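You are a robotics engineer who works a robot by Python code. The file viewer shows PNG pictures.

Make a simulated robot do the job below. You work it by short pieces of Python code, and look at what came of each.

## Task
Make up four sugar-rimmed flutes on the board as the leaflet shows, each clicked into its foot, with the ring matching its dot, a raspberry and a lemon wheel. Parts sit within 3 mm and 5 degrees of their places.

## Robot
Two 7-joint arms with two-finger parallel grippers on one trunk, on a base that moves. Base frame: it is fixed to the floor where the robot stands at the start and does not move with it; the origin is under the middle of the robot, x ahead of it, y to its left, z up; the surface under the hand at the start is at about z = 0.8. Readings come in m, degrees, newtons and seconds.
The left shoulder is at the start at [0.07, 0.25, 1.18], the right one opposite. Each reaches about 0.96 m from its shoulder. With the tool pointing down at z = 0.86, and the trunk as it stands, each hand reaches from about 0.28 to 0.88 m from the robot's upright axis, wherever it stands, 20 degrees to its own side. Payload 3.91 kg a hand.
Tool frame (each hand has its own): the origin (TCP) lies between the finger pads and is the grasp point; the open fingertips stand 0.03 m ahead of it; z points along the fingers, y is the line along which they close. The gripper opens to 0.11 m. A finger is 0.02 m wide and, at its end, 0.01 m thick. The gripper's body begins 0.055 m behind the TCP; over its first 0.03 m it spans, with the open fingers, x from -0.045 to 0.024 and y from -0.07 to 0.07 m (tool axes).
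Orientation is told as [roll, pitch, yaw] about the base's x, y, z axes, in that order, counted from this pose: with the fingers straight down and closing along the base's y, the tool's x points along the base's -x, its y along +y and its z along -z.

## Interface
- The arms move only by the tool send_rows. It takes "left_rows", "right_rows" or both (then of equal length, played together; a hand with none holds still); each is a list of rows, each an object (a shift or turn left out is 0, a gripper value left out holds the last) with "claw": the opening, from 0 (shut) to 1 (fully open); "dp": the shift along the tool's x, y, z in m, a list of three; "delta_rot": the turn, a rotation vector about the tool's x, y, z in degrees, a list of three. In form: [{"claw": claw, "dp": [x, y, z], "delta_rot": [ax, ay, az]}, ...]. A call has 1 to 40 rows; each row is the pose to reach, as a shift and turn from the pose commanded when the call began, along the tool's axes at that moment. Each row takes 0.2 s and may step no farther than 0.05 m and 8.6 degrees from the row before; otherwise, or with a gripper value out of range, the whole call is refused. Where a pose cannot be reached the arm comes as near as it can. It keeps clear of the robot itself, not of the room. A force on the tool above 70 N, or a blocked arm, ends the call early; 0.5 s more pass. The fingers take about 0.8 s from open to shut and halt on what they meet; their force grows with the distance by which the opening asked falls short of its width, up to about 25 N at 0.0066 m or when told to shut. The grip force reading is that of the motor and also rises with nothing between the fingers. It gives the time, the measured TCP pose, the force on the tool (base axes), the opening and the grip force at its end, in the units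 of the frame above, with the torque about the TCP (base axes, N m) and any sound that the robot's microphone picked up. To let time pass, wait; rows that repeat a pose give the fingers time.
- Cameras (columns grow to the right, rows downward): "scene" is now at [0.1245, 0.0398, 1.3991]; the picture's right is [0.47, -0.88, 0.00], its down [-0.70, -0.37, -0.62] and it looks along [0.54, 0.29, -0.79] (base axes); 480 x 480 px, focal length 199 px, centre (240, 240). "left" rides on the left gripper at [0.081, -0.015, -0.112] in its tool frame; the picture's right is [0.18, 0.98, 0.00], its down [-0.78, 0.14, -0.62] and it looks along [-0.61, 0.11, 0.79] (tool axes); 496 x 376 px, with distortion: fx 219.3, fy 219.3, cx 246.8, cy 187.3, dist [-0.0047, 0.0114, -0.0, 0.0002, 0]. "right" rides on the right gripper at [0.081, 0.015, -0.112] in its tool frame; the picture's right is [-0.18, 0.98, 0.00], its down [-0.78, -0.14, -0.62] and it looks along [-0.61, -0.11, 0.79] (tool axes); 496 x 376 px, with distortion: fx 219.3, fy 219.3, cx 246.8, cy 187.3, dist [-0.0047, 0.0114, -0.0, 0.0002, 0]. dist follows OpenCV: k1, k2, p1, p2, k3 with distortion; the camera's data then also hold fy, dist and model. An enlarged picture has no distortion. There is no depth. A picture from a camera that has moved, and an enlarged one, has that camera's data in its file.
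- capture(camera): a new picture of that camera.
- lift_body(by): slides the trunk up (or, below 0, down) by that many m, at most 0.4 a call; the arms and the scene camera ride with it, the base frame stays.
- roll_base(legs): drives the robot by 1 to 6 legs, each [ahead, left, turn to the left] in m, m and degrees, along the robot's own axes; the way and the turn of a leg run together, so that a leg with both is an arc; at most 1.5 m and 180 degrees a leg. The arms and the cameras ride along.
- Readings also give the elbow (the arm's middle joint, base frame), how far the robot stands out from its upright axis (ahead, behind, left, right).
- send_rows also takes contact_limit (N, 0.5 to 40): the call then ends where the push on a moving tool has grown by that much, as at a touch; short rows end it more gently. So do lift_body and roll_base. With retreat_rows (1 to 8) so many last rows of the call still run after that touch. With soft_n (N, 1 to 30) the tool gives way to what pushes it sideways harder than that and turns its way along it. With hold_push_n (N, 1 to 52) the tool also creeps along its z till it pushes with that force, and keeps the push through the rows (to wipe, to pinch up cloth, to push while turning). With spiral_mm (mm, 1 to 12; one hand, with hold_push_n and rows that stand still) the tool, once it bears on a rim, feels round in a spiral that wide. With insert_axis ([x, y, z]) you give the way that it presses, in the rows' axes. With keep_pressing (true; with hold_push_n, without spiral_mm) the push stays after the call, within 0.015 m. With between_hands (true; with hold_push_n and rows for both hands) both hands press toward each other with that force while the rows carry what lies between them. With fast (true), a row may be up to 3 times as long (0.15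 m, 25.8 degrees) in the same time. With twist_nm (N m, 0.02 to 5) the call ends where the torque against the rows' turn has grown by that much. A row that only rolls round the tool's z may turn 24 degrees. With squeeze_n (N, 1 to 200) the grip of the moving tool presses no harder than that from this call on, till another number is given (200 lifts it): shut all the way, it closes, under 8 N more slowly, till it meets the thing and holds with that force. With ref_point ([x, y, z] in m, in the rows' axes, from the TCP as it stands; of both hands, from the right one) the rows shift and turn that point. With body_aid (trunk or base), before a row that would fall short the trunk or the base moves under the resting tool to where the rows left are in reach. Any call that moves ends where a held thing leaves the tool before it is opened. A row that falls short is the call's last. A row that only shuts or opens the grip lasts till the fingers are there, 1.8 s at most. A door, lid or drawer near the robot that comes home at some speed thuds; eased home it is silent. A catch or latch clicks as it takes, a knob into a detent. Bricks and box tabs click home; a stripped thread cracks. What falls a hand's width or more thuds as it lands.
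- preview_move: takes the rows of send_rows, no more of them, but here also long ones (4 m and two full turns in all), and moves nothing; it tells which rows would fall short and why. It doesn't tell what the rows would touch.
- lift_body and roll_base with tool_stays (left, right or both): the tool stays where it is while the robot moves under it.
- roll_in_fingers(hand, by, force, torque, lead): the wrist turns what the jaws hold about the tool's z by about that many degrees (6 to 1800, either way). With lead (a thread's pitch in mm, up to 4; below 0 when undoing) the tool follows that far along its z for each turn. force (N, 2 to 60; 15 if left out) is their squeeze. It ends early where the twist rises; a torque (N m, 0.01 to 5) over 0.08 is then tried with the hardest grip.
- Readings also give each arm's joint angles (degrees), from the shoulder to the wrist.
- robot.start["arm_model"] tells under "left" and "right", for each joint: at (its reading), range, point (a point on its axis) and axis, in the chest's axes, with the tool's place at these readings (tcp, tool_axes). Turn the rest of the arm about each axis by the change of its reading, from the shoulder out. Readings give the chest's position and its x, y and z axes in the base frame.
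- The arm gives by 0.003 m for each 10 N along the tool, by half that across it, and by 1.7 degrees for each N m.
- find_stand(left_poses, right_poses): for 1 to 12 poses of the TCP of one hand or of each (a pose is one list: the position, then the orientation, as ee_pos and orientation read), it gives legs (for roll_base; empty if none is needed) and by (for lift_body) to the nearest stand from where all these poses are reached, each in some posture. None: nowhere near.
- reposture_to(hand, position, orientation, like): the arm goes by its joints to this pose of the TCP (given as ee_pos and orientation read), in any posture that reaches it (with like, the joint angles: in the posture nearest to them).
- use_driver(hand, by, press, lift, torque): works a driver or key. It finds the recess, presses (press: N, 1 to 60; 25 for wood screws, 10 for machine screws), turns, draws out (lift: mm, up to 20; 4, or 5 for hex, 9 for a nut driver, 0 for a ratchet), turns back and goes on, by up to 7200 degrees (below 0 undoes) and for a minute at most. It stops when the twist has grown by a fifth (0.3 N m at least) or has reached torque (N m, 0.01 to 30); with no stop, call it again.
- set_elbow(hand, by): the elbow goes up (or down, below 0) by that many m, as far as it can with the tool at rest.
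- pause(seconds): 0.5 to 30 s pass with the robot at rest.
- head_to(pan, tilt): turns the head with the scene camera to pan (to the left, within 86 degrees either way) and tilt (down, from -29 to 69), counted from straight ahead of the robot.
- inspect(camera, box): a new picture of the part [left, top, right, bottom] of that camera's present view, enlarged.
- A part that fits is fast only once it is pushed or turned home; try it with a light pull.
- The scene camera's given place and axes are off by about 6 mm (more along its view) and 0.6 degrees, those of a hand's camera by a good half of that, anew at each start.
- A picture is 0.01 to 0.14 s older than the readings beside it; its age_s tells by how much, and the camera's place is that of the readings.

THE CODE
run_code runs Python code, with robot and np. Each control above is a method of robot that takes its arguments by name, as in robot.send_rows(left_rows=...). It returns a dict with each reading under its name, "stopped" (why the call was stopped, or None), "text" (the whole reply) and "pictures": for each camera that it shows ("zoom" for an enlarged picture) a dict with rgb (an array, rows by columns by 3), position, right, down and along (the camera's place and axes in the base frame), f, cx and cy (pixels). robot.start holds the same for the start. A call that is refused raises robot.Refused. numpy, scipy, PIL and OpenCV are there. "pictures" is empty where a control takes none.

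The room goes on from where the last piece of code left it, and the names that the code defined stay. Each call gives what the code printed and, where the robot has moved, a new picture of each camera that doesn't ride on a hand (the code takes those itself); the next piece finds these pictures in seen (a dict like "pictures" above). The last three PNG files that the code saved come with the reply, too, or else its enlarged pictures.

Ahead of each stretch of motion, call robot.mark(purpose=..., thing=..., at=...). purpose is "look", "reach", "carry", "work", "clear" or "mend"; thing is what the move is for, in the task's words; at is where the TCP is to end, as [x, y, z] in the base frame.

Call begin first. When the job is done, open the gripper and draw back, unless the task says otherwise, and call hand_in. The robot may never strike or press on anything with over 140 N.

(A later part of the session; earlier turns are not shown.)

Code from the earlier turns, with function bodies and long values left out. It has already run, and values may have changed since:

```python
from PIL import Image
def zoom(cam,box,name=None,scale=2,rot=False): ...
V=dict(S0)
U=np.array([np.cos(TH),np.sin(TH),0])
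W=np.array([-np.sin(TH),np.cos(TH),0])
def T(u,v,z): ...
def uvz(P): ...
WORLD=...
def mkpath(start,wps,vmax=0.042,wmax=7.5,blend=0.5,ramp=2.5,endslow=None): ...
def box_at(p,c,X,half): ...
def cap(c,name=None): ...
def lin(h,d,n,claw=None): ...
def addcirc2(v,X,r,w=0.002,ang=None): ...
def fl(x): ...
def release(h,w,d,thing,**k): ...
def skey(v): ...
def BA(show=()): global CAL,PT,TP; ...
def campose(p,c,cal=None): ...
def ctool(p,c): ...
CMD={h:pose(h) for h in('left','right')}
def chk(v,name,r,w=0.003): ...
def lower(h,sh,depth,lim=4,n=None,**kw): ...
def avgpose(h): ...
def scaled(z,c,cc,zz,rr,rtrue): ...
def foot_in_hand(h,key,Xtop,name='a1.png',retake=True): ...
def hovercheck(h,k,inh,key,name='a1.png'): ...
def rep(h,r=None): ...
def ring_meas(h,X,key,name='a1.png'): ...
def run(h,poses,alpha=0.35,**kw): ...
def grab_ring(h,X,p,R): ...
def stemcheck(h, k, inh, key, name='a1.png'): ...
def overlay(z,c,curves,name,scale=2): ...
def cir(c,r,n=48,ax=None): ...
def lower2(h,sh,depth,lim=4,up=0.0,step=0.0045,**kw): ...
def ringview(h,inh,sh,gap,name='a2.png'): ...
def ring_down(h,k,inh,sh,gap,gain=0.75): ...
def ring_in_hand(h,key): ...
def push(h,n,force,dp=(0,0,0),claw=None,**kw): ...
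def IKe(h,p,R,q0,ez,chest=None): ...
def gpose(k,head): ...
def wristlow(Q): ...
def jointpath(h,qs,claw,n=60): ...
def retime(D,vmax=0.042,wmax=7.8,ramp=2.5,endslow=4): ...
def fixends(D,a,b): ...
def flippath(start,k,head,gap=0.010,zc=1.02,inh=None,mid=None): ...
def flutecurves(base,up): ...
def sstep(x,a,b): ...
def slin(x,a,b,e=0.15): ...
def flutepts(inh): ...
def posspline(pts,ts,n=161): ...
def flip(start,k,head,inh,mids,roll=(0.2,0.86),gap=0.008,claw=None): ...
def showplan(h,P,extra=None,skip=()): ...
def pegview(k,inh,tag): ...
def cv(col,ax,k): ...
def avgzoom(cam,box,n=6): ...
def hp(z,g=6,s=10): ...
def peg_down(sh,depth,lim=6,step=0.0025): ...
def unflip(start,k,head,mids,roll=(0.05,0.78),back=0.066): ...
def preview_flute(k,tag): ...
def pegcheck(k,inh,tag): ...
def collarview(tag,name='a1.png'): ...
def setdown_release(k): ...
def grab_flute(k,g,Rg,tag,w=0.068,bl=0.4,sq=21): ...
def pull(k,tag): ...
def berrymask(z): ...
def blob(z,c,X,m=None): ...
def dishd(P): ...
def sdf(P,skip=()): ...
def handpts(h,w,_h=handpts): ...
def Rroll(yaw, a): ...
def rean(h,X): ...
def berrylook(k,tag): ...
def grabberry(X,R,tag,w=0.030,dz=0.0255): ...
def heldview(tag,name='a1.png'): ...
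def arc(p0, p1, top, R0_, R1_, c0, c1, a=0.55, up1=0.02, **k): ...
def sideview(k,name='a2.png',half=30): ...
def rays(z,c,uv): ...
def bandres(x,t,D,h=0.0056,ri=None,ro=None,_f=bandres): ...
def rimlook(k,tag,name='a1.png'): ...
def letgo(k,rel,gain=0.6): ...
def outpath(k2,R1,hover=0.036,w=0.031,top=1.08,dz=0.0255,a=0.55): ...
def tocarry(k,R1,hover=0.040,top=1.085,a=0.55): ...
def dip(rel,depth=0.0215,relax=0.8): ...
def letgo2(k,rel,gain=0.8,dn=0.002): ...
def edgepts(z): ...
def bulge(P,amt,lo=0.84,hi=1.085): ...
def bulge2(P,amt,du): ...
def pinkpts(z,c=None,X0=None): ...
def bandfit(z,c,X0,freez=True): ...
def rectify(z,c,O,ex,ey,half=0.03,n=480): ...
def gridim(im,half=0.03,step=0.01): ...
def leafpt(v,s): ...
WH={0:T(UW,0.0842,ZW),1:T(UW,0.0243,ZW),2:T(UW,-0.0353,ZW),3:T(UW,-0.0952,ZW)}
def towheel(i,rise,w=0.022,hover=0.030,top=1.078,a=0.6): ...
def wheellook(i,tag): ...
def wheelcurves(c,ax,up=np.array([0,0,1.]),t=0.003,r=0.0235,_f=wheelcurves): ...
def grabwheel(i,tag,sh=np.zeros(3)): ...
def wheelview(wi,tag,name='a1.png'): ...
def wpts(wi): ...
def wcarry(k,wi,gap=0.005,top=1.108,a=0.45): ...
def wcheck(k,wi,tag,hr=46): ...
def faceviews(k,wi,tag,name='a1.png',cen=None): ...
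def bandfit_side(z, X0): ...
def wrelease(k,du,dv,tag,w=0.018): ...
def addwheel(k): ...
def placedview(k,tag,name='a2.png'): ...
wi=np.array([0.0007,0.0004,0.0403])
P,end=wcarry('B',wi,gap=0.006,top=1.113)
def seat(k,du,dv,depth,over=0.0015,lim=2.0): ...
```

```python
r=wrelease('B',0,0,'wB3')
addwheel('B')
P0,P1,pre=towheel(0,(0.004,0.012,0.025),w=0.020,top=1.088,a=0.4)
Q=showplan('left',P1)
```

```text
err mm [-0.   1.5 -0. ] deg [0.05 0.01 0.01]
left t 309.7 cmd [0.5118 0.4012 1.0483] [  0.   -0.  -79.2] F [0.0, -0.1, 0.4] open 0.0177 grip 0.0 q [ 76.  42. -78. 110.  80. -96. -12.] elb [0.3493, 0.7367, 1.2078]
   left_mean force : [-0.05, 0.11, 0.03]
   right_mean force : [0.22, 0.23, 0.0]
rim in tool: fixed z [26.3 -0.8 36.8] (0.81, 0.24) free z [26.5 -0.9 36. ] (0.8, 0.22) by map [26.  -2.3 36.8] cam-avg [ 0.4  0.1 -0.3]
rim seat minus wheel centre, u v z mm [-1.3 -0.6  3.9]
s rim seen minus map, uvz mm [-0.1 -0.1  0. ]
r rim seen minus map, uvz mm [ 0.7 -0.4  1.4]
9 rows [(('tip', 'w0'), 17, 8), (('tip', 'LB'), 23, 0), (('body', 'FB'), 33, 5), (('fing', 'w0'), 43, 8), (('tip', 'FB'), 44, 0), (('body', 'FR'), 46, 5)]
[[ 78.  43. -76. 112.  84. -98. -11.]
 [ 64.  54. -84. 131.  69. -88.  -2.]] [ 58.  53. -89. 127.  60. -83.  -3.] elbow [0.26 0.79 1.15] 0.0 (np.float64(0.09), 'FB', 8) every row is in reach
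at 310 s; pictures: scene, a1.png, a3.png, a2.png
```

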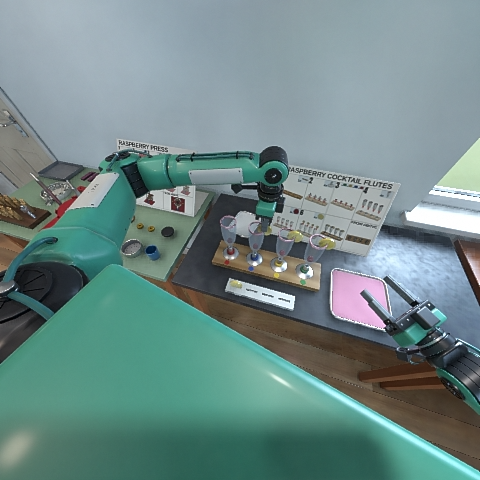

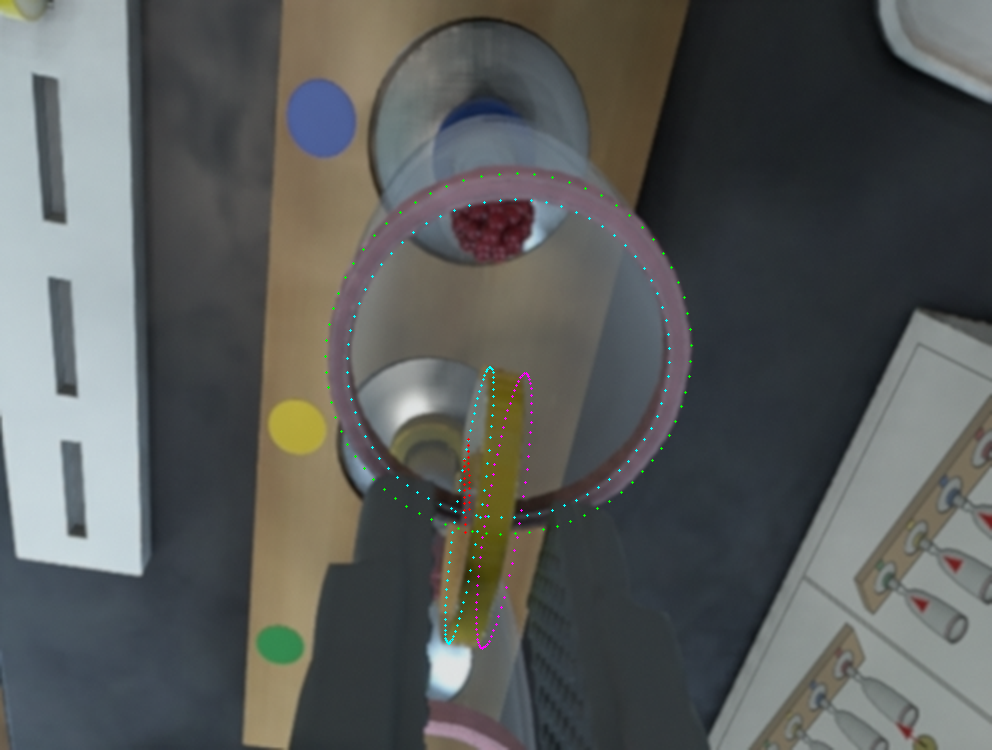

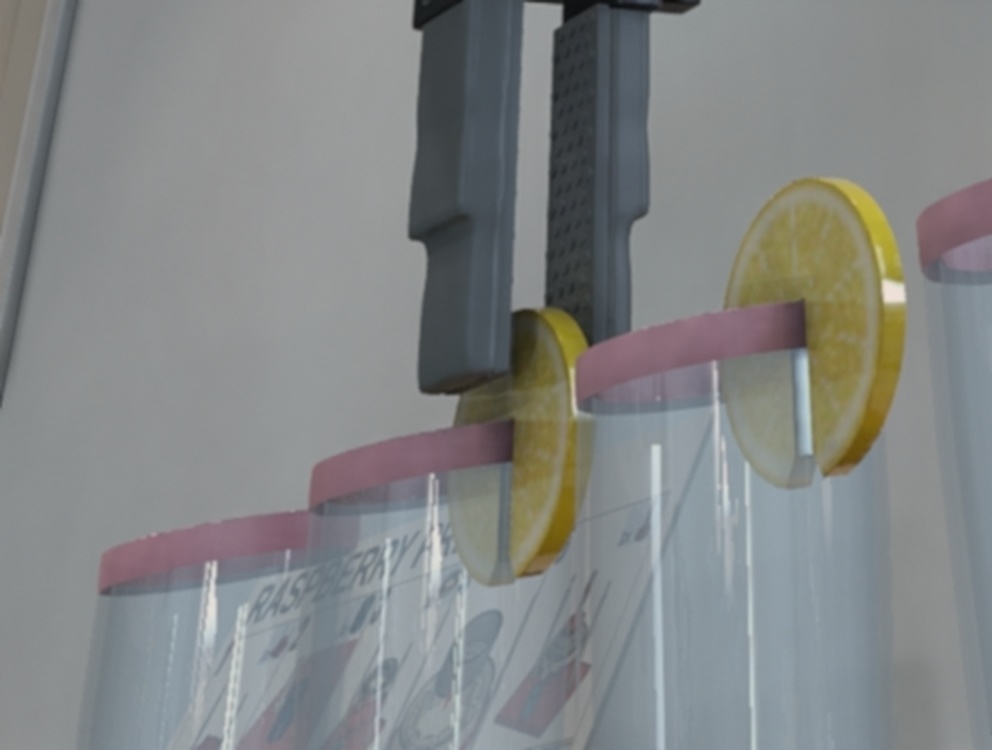

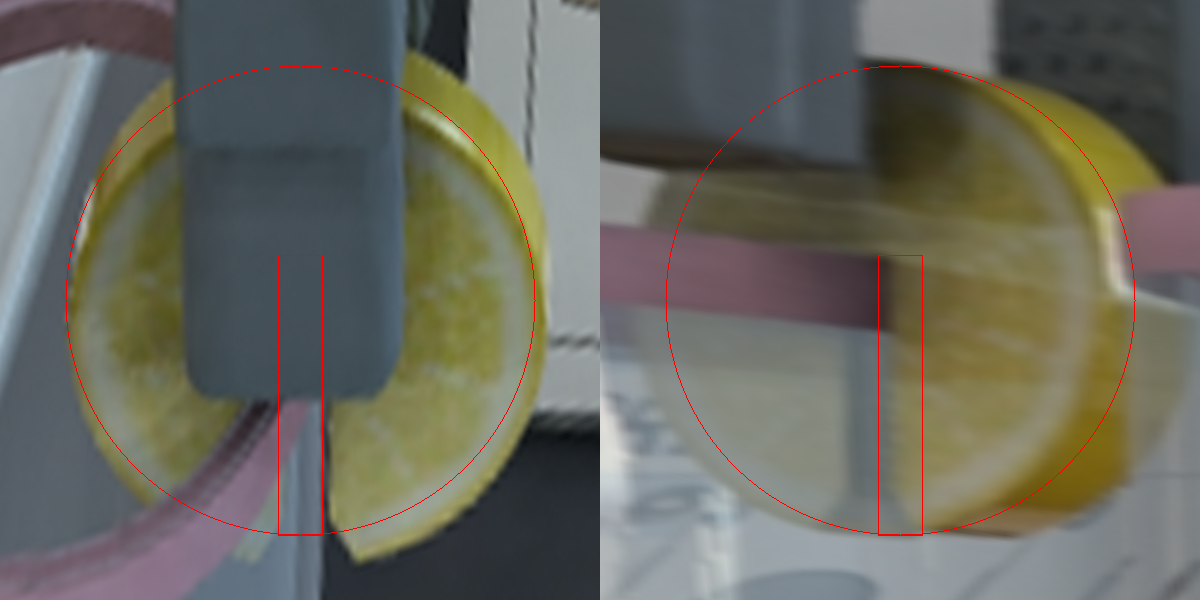

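```python
robot.mark(purpose='reach',thing='fourth lemon wheel',at=fl(WH[0]+[0,0,0.039]))
r=run('left',P0+P1,alpha=0.25)
wheellook(0,'w0a');print(CMD['left'][0]-avgpose('left')[0],WH[0],CMD['left'][0])
placedview('B','wB4')
```

```text
err mm [ 2.6 -2.5 -0.1] deg [-0.09  0.06  0.  ]
left t 313.1 cmd [0.3673 0.4362 0.8987] [ -0.   -0.  -79.2] F [0.7, -0.1, 0.1] open 0.02 grip 0.1 q [ 58.  52. -88. 127.  60. -84.  -2.] elb [0.2633, 0.7916, 1.1372]
wheel in tool by map [ 3.  -2.  68.9] cam-avg [0.5 0.  0.1]
[-0.0019  0.0019  0.0001] [0.3667 0.4368 0.8297] [0.3673 0.4362 0.8987]
s rim seen minus map, uvz mm [ 0.2 -0.   0. ]
r rim seen minus map, uvz mm [ 0.7 -0.4  1.6]
at 313 s; pictures: scene, a1.png, a2.png
```

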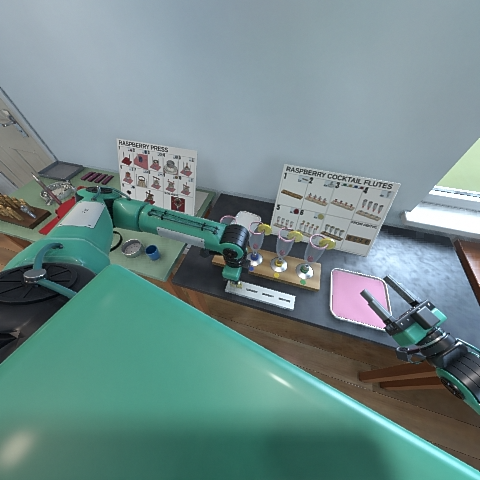

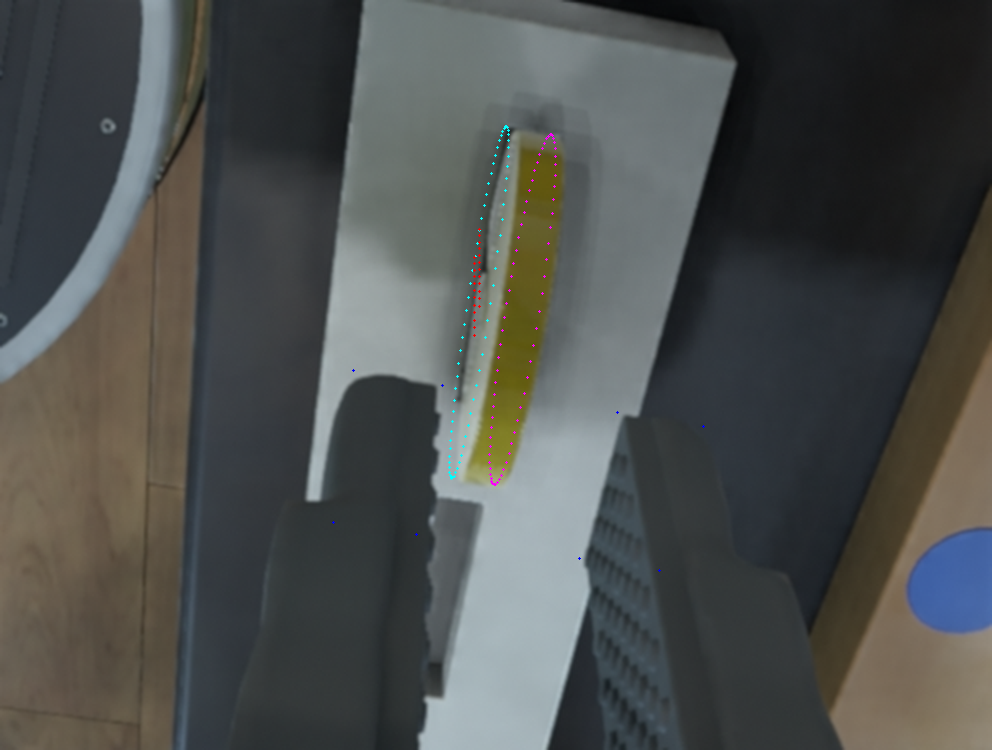

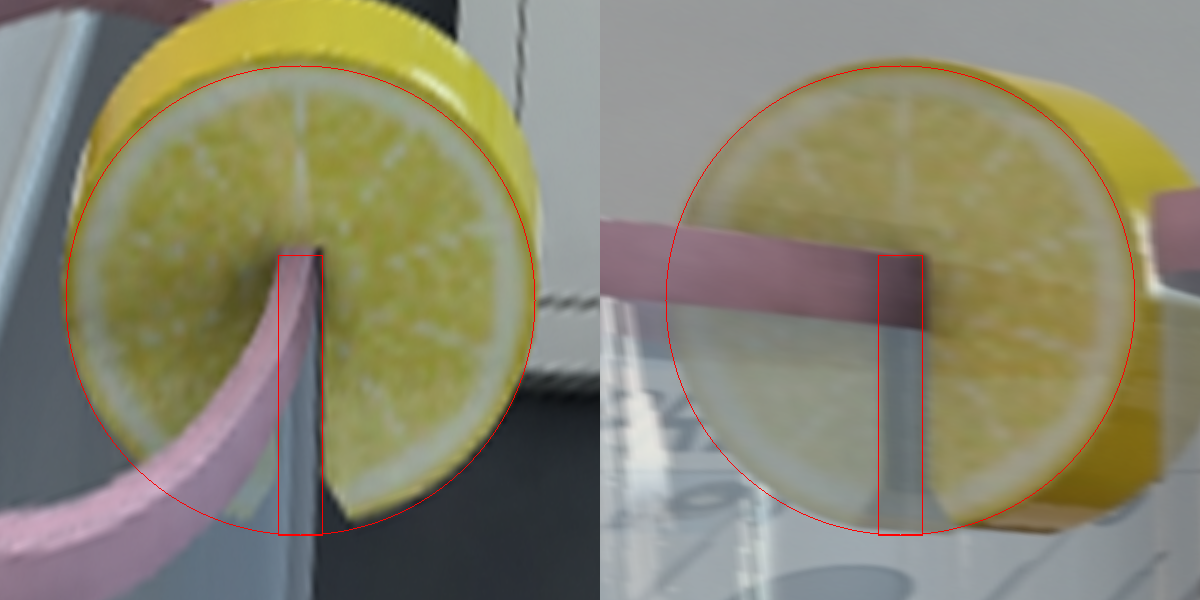

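```python
wi=grabwheel(0,'w0b',sh=np.array([0.0003,0.0011,0]))
WORLD.pop('w0')
P,end=wcarry('R',wi,gap=0.006,top=1.112)
Q=showplan('left',[(p,R,0.005) for p,R,_ in P],wpts(wi),skip=('rack','table'))
```

```text
err mm [ 0.9 -1.7 -0.3] deg [-0.27  0.06  0.04]
left t 315.5 cmd [0.3672 0.4375 0.8686] [ -0.   -0.1 -79.2] F [-0.2, 0.3, -1.1] open 0.0051 grip 17.0 q [ 55.  52. -90. 125.  57. -80.  -3.] elb [0.2596, 0.7869, 1.1346]
wheel in tool by map [ 1.  -0.9 38.7]
15 rows [(('held', 'FR'), 8, 14), (('held', 'FB'), 31, 14), (('body', 'FB'), 33, 4), (('tip', 'FR'), 40, 14), (('body', 'FR'), 44, 4), (('tip', 'FB'), 52, 14)]
[[ 56.  52. -90. 124.  57. -80.  -4.]
 [ 65.  54. -83. 131.  70. -89.  -2.]
 [ 78.  56. -73. 119.  88. -99. -16.]] [ 76.  55. -75. 114.  84. -96. -21.] elbow [0.28 0.8  1.23] 0.0 (np.float64(0.075), 'FB', 0) every row is in reach
at 316 s; pictures: scene, a1.png
```

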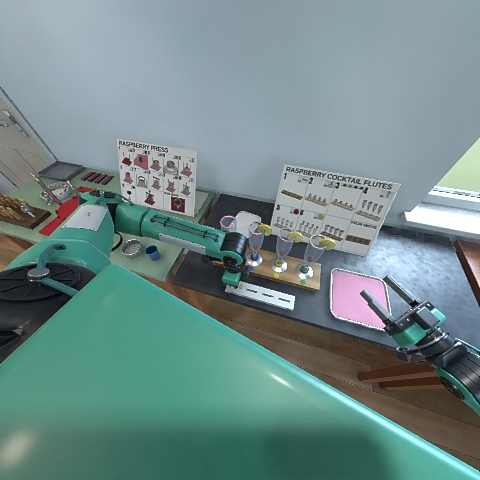

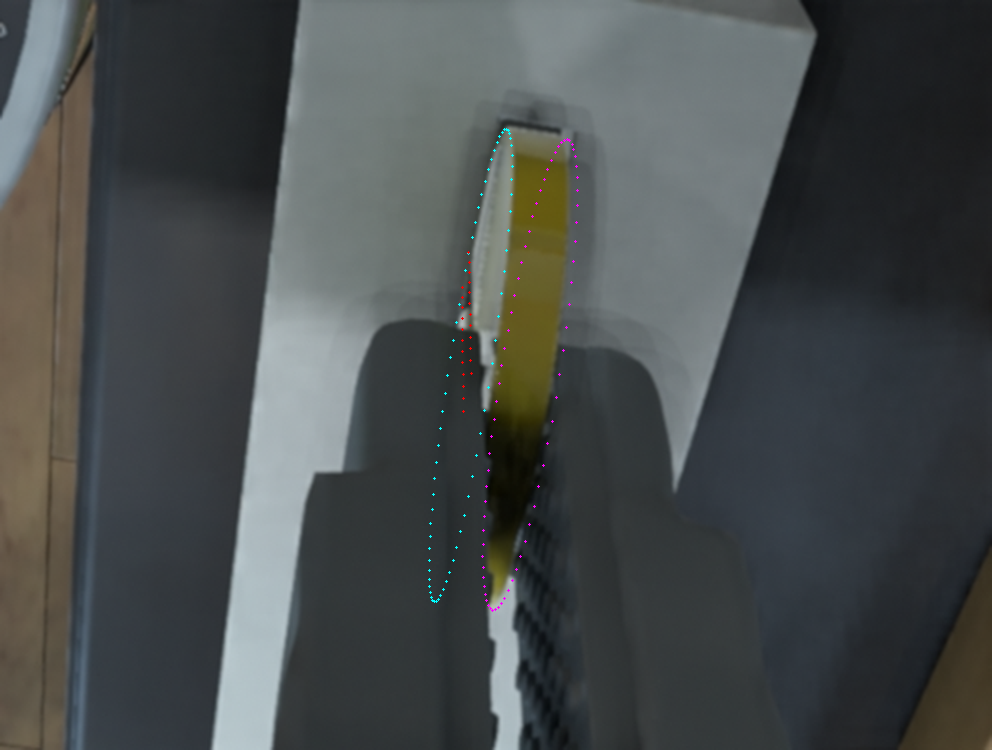

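```python
wi=np.array([0.0009,0.0004,0.0397])
P,end=wcarry('R',wi,gap=0.006,top=1.113)
robot.mark(purpose='carry',thing='lemon wheel onto the red flute\'s rim',at=fl(end-[0,0,0.034]))
r=run('left',P,alpha=0.2)
off=wcheck('R',wi,'wR1',hr=31);faceviews('R',wi,'wR1','a2.png');d=CMD['left'][0]-avgpose('left')[0];print(d@U,d@W,d[2])
```

```text
err mm [-1.4 -1.2  0.6] deg [0.08 0.18 0.03]
left t 318.9 cmd [0.4901 0.4985 1.0808] [ -0.    0.  -79.2] F [0.3, -0.4, -0.5] open 0.0054 grip 6.0 q [ 77.  56. -75. 116.  85. -97. -20.] elb [0.2804, 0.8039, 1.2311]
rim in tool: fixed z [27.7  2.8 69.8] (0.85, 0.21) free z [27.6  2.8 70.1] (0.85, 0.21) by map [28.   2.2 69.8] cam-avg [ 0.4 -0.2 -0.8]
rim seat minus wheel centre, u v z mm [  2.3   0.6 -30.2]
s rim seen minus map, uvz mm [-0.2  0.2  0. ]
r rim seen minus map, uvz mm [ 0.7 -0.3  0.6]
0.0012780500397903546 0.0007622711168013322 -0.0004694233289226357
at 319 s; pictures: scene, a1.png, a3.png, a2.png
```

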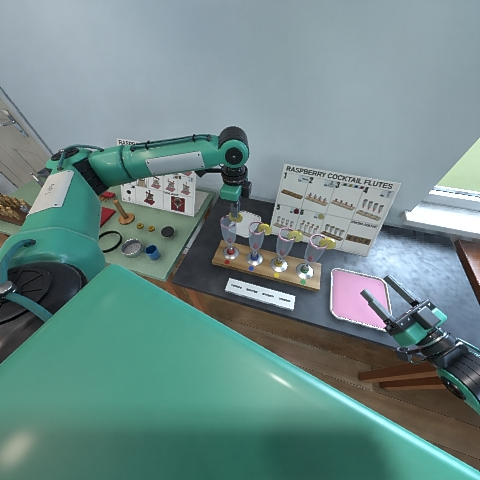

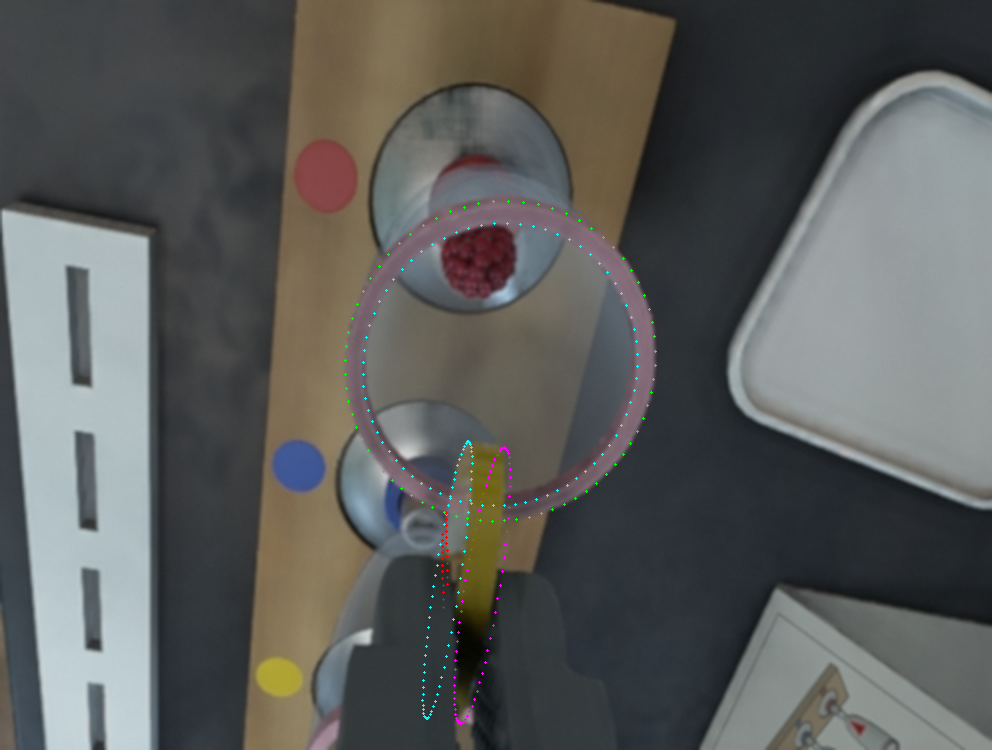

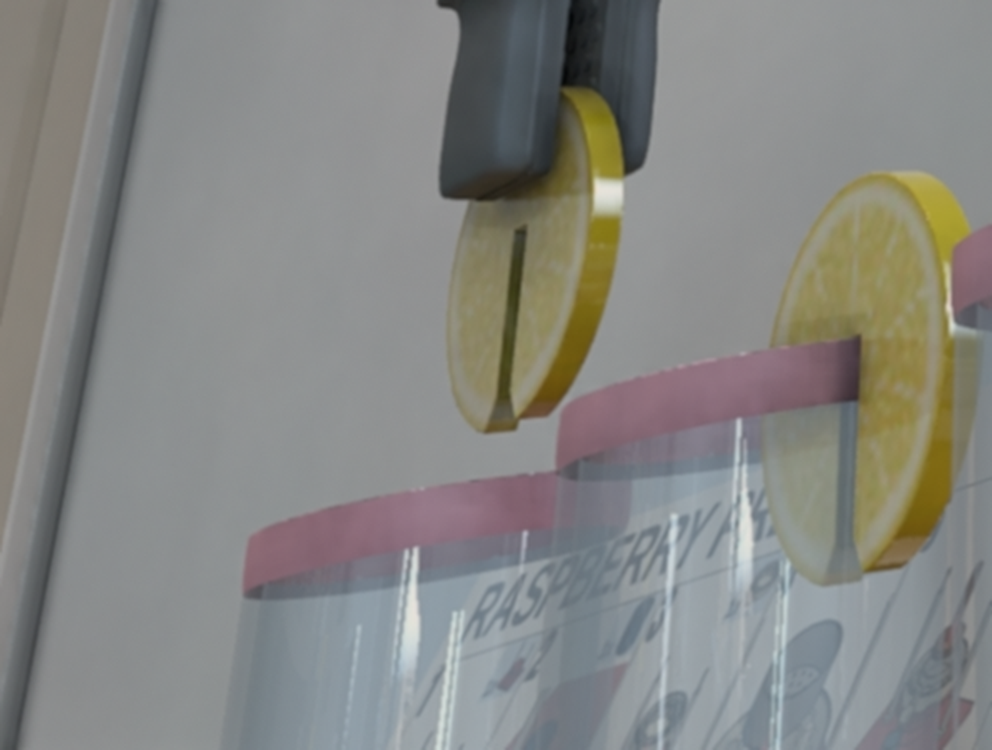

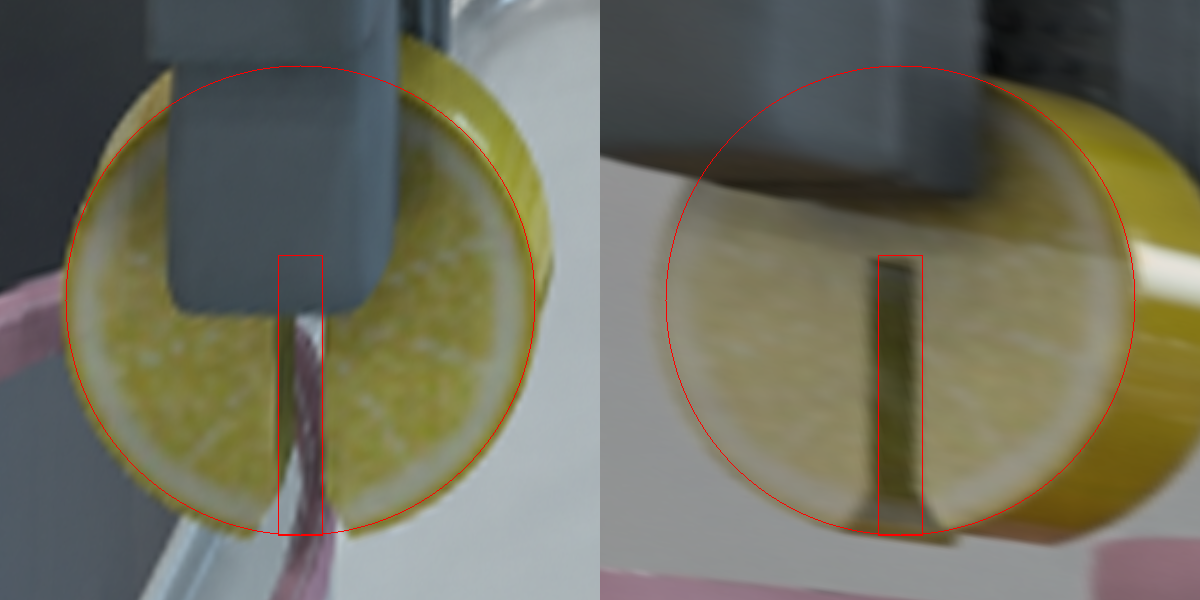

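```python
r=seat('R',0.0023,-0.0003,0.0298+0.0045-0.0003)
off=wcheck('R',wi,'wR2',hr=31);faceviews('R',wi,'wR2','a2.png')
```

```text
err mm [-0.3  1.4  0.1] deg [0.06 0.14 0.01]
left t 321.6 cmd [0.4924 0.4989 1.0465] [ -0.1   0.  -79.2] F [0.9, -0.1, 0.4] open 0.0054 grip 5.1 q [ 74.  56. -76. 115.  82. -94. -21.] elb [0.2785, 0.804, 1.2163]
STOPPED stopped in row 10 (left hand): the force on the tool changed by as much as was asked; the commanded pose now lies on the row's line, as far along as the tool got
rim in tool: fixed z [26.6 -0.7 35. ] (0.8, 0.2) free z [26.5 -0.5 36. ] (0.8, 0.19) by map [26.2 -1.5 35. ] cam-avg [ 0.7  0.4 -0.1]
rim seat minus wheel centre, u v z mm [-1.  -0.6  4.2]
s rim seen minus map, uvz mm [-0.3  0.   0. ]
r rim seen minus map, uvz mm [ 0.7 -0.3  0.6]
at 322 s; pictures: scene, a1.png, a3.png, a2.png
```

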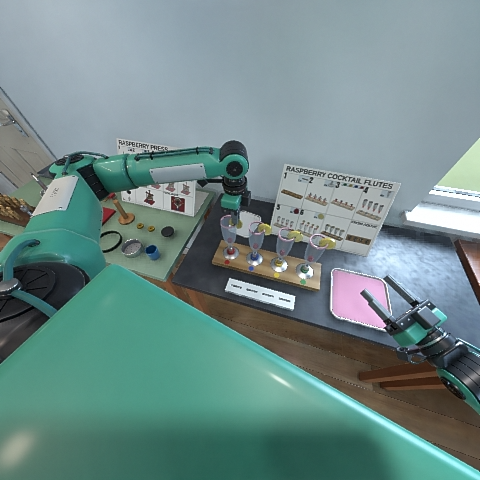

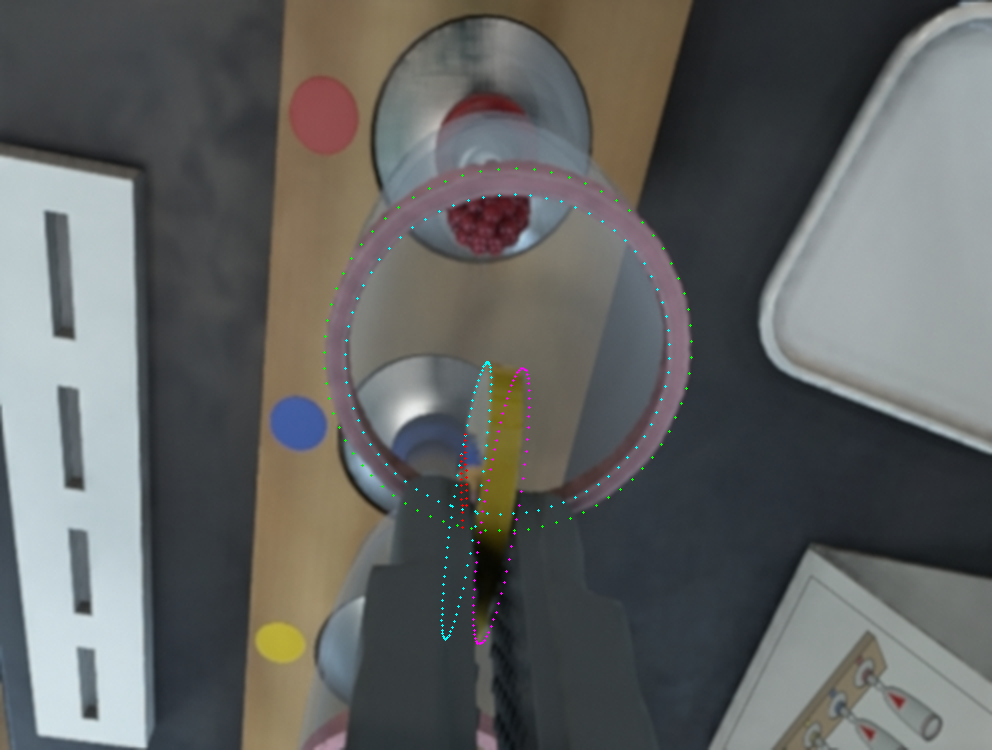

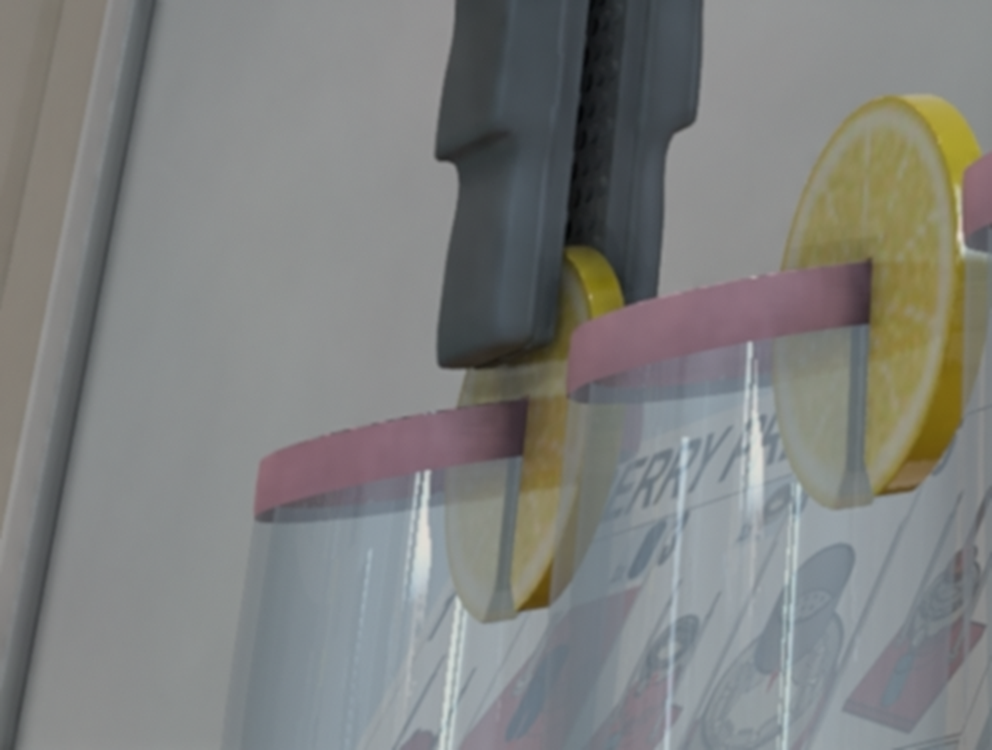

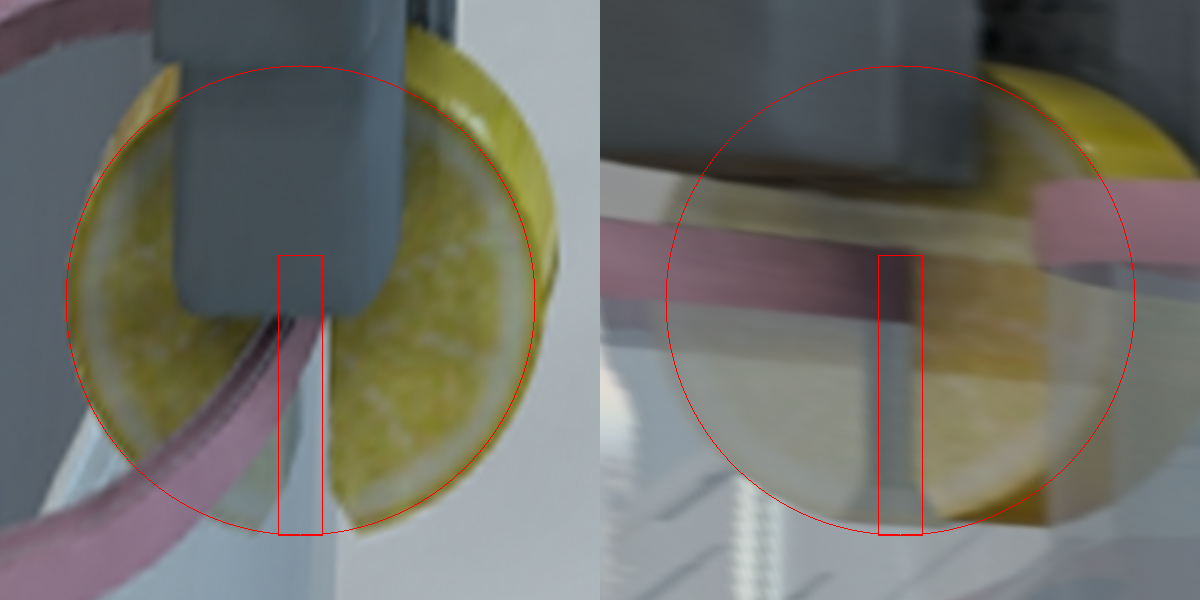

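```python
r=wrelease('R',0,0,'wR3')
addwheel('R')
p,R=CMD['left'];endp=T(-0.10,0.30,1.13)
P0=[(p+[0,0,d],R,0.018) for d in(0.004,0.012,0.025)]
P1=mkpath((p+[0,0,0.025],R,0.018),[(p+[0,0,0.06]+0.015*W-0.008*U,R,0.03),(endp,R,0.07)],ramp=1.0,endslow=3)
Q=showplan('left',P1);print(np.array([uvz(q[0]) for q in P0+P1]).round(3))
```

```text
err mm [-0.6  1.4  0.3] deg [0.04 0.19 0.01]
left t 322.5 cmd [0.4923 0.4991 1.0465] [ -0.1   0.  -79.2] F [-0.6, 0.6, -1.1] open 0.018 grip 0.1 q [ 74.  56. -76. 115.  82. -94. -21.] elb [0.2767, 0.8039, 1.2169]
   left_mean force : [0.2, 0.25, 0.28]
   right_mean force : [0.14, -0.11, -0.03]
rim in tool: fixed z [26.3 -0.4 35.3] (0.77, 0.21) free z [26.2 -0.3 35.9] (0.79, 0.22) by map [25.8 -1.1 35.3] cam-avg [ 0.7  0.5 -0.1]
rim seat minus wheel centre, u v z mm [-0.7 -0.9  4.2]
s rim seen minus map, uvz mm [-0.3  0.1  0. ]
r rim seen minus map, uvz mm [ 0.7 -0.3  0.6]
7 rows [(('tip', 'LR'), 35, 0), (('tip', 'FR'), 56, 0), (('fing', 'LR'), 62, 0), (('tip', 'FB'), 72, 0), (('fing', 'FR'), 83, 0), (('tip', 'LB'), 85, 0)]
[[ 77.  57. -74. 116.  87. -98. -21.]
 [ 77.  87. -70. 130.  94. -96. -36.]] [ 78.  89. -70. 130.  95. -96. -38.] elbow [0.07 0.88 1.28] 0.0 (np.float64(0.206), 'LR', 0) every row is in reach
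[[ 0.001  0.122  1.05 ]
 [ 0.001  0.122  1.058]
 [ 0.001  0.122  1.071]
 [-0.006  0.134  1.095]
 [-0.024  0.166  1.111]
 [-0.044  0.201  1.116]
 [-0.064  0.237  1.121]
 [-0.082  0.269  1.126]
 [-0.094  0.29   1.129]
 [-0.1    0.3    1.13 ]]
at 323 s; pictures: scene, a1.png, a3.png, a2.png
```

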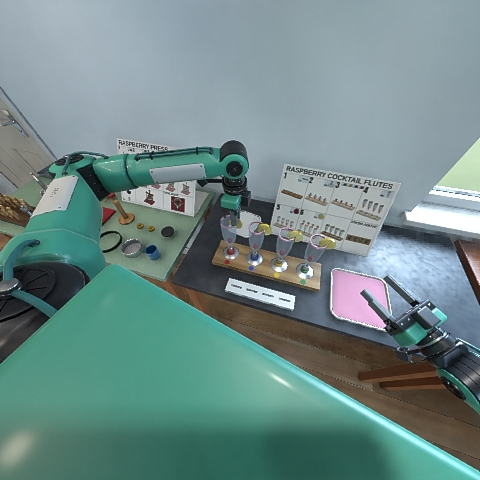

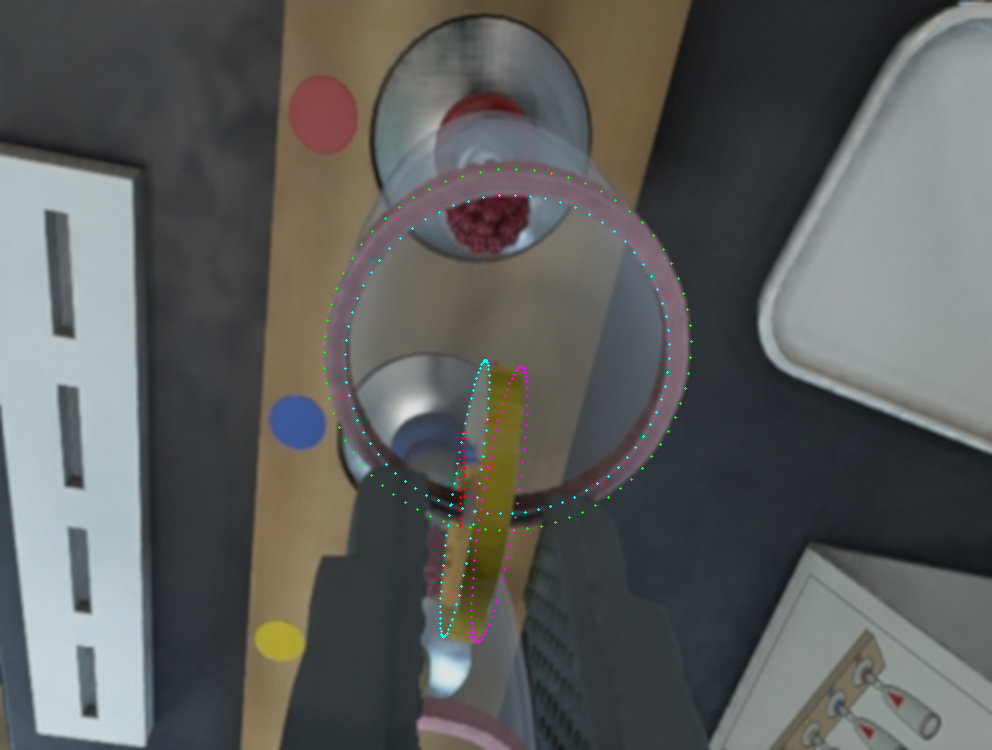

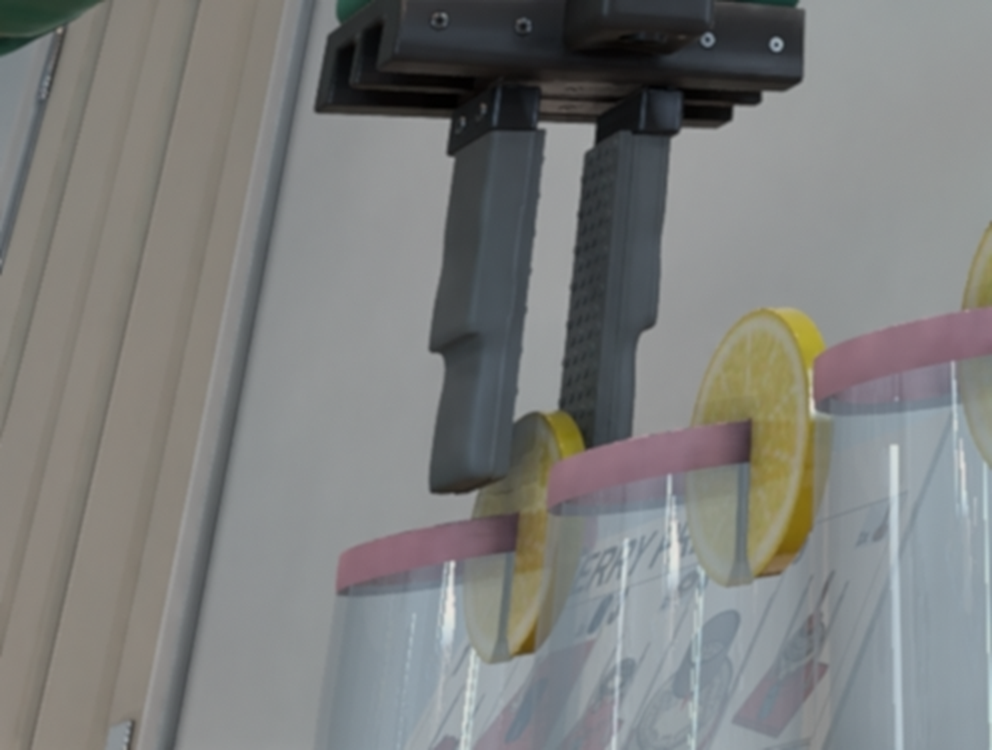

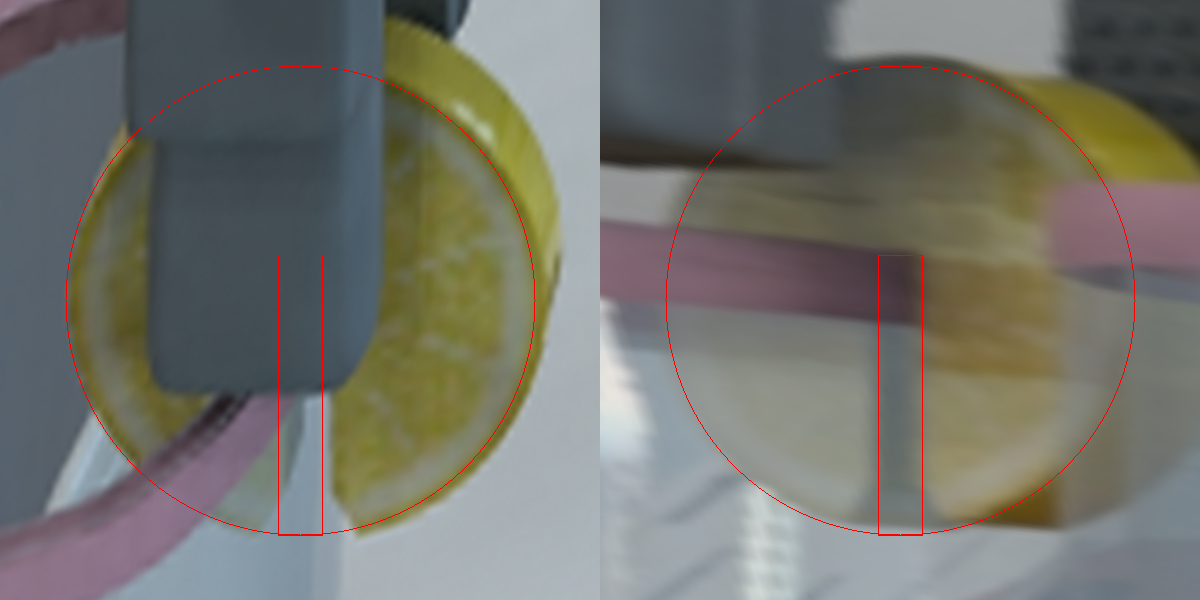

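```python
endp=T(-0.035,0.265,1.125)
P1=mkpath((p+[0,0,0.025],R,0.018),[(p+[0,0,0.06]+0.015*W-0.003*U,R,0.035),(endp,R,0.08)],ramp=1.0,endslow=3)
Q=showplan('left',P1)
robot.mark(purpose='clear',thing='finished flutes',at=fl(endp))
r=run('left',P0+P1)
z=avgzoom('scene',box_at(cap('s'),'s',T(0,-0.01,0.93),72),3);V['final']=z
Image.fromarray(z['rgb'].astype('uint8')).resize((1200,1200),Image.LANCZOS).save('a1.png')
placedview('R','wR4','a2.png')
z=zoom('right',[215,0,395,135],'a3.png',rot=True)
```

```text
6 rows [(('tip', 'LR'), 34, 0), (('tip', 'FR'), 54, 0), (('fing', 'LR'), 61, 0), (('tip', 'FB'), 71, 0), (('fing', 'FR'), 81, 0), (('tip', 'LB'), 84, 0)]
[[ 77.  57. -74. 115.  86. -98. -22.]
 [ 78.  77. -71. 121.  92. -98. -36.]] [ 78.  77. -71. 121.  92. -98. -36.] elbow [0.15 0.87 1.26] 0.0 (np.float64(0.204), 'LR', 0) every row is in reach
err mm [-2.6  0.9  1.1] deg [-0.07 -0.32  0.05]
left t 324.9 cmd [0.4293 0.6333 1.1254] [  0.   -0.  -79.2] F [0.2, 0.9, -0.9] open 0.0799 grip 0.0 q [ 76.  78. -68. 122.  92. -98. -35.] elb [0.1474, 0.8725, 1.2597]
s rim seen minus map, uvz mm [-0.   0.1  0. ]
r rim seen minus map, uvz mm [ 0.7 -0.3  0.6]
at 325 s; pictures: scene, a1.png, a2.png, a3.png
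```

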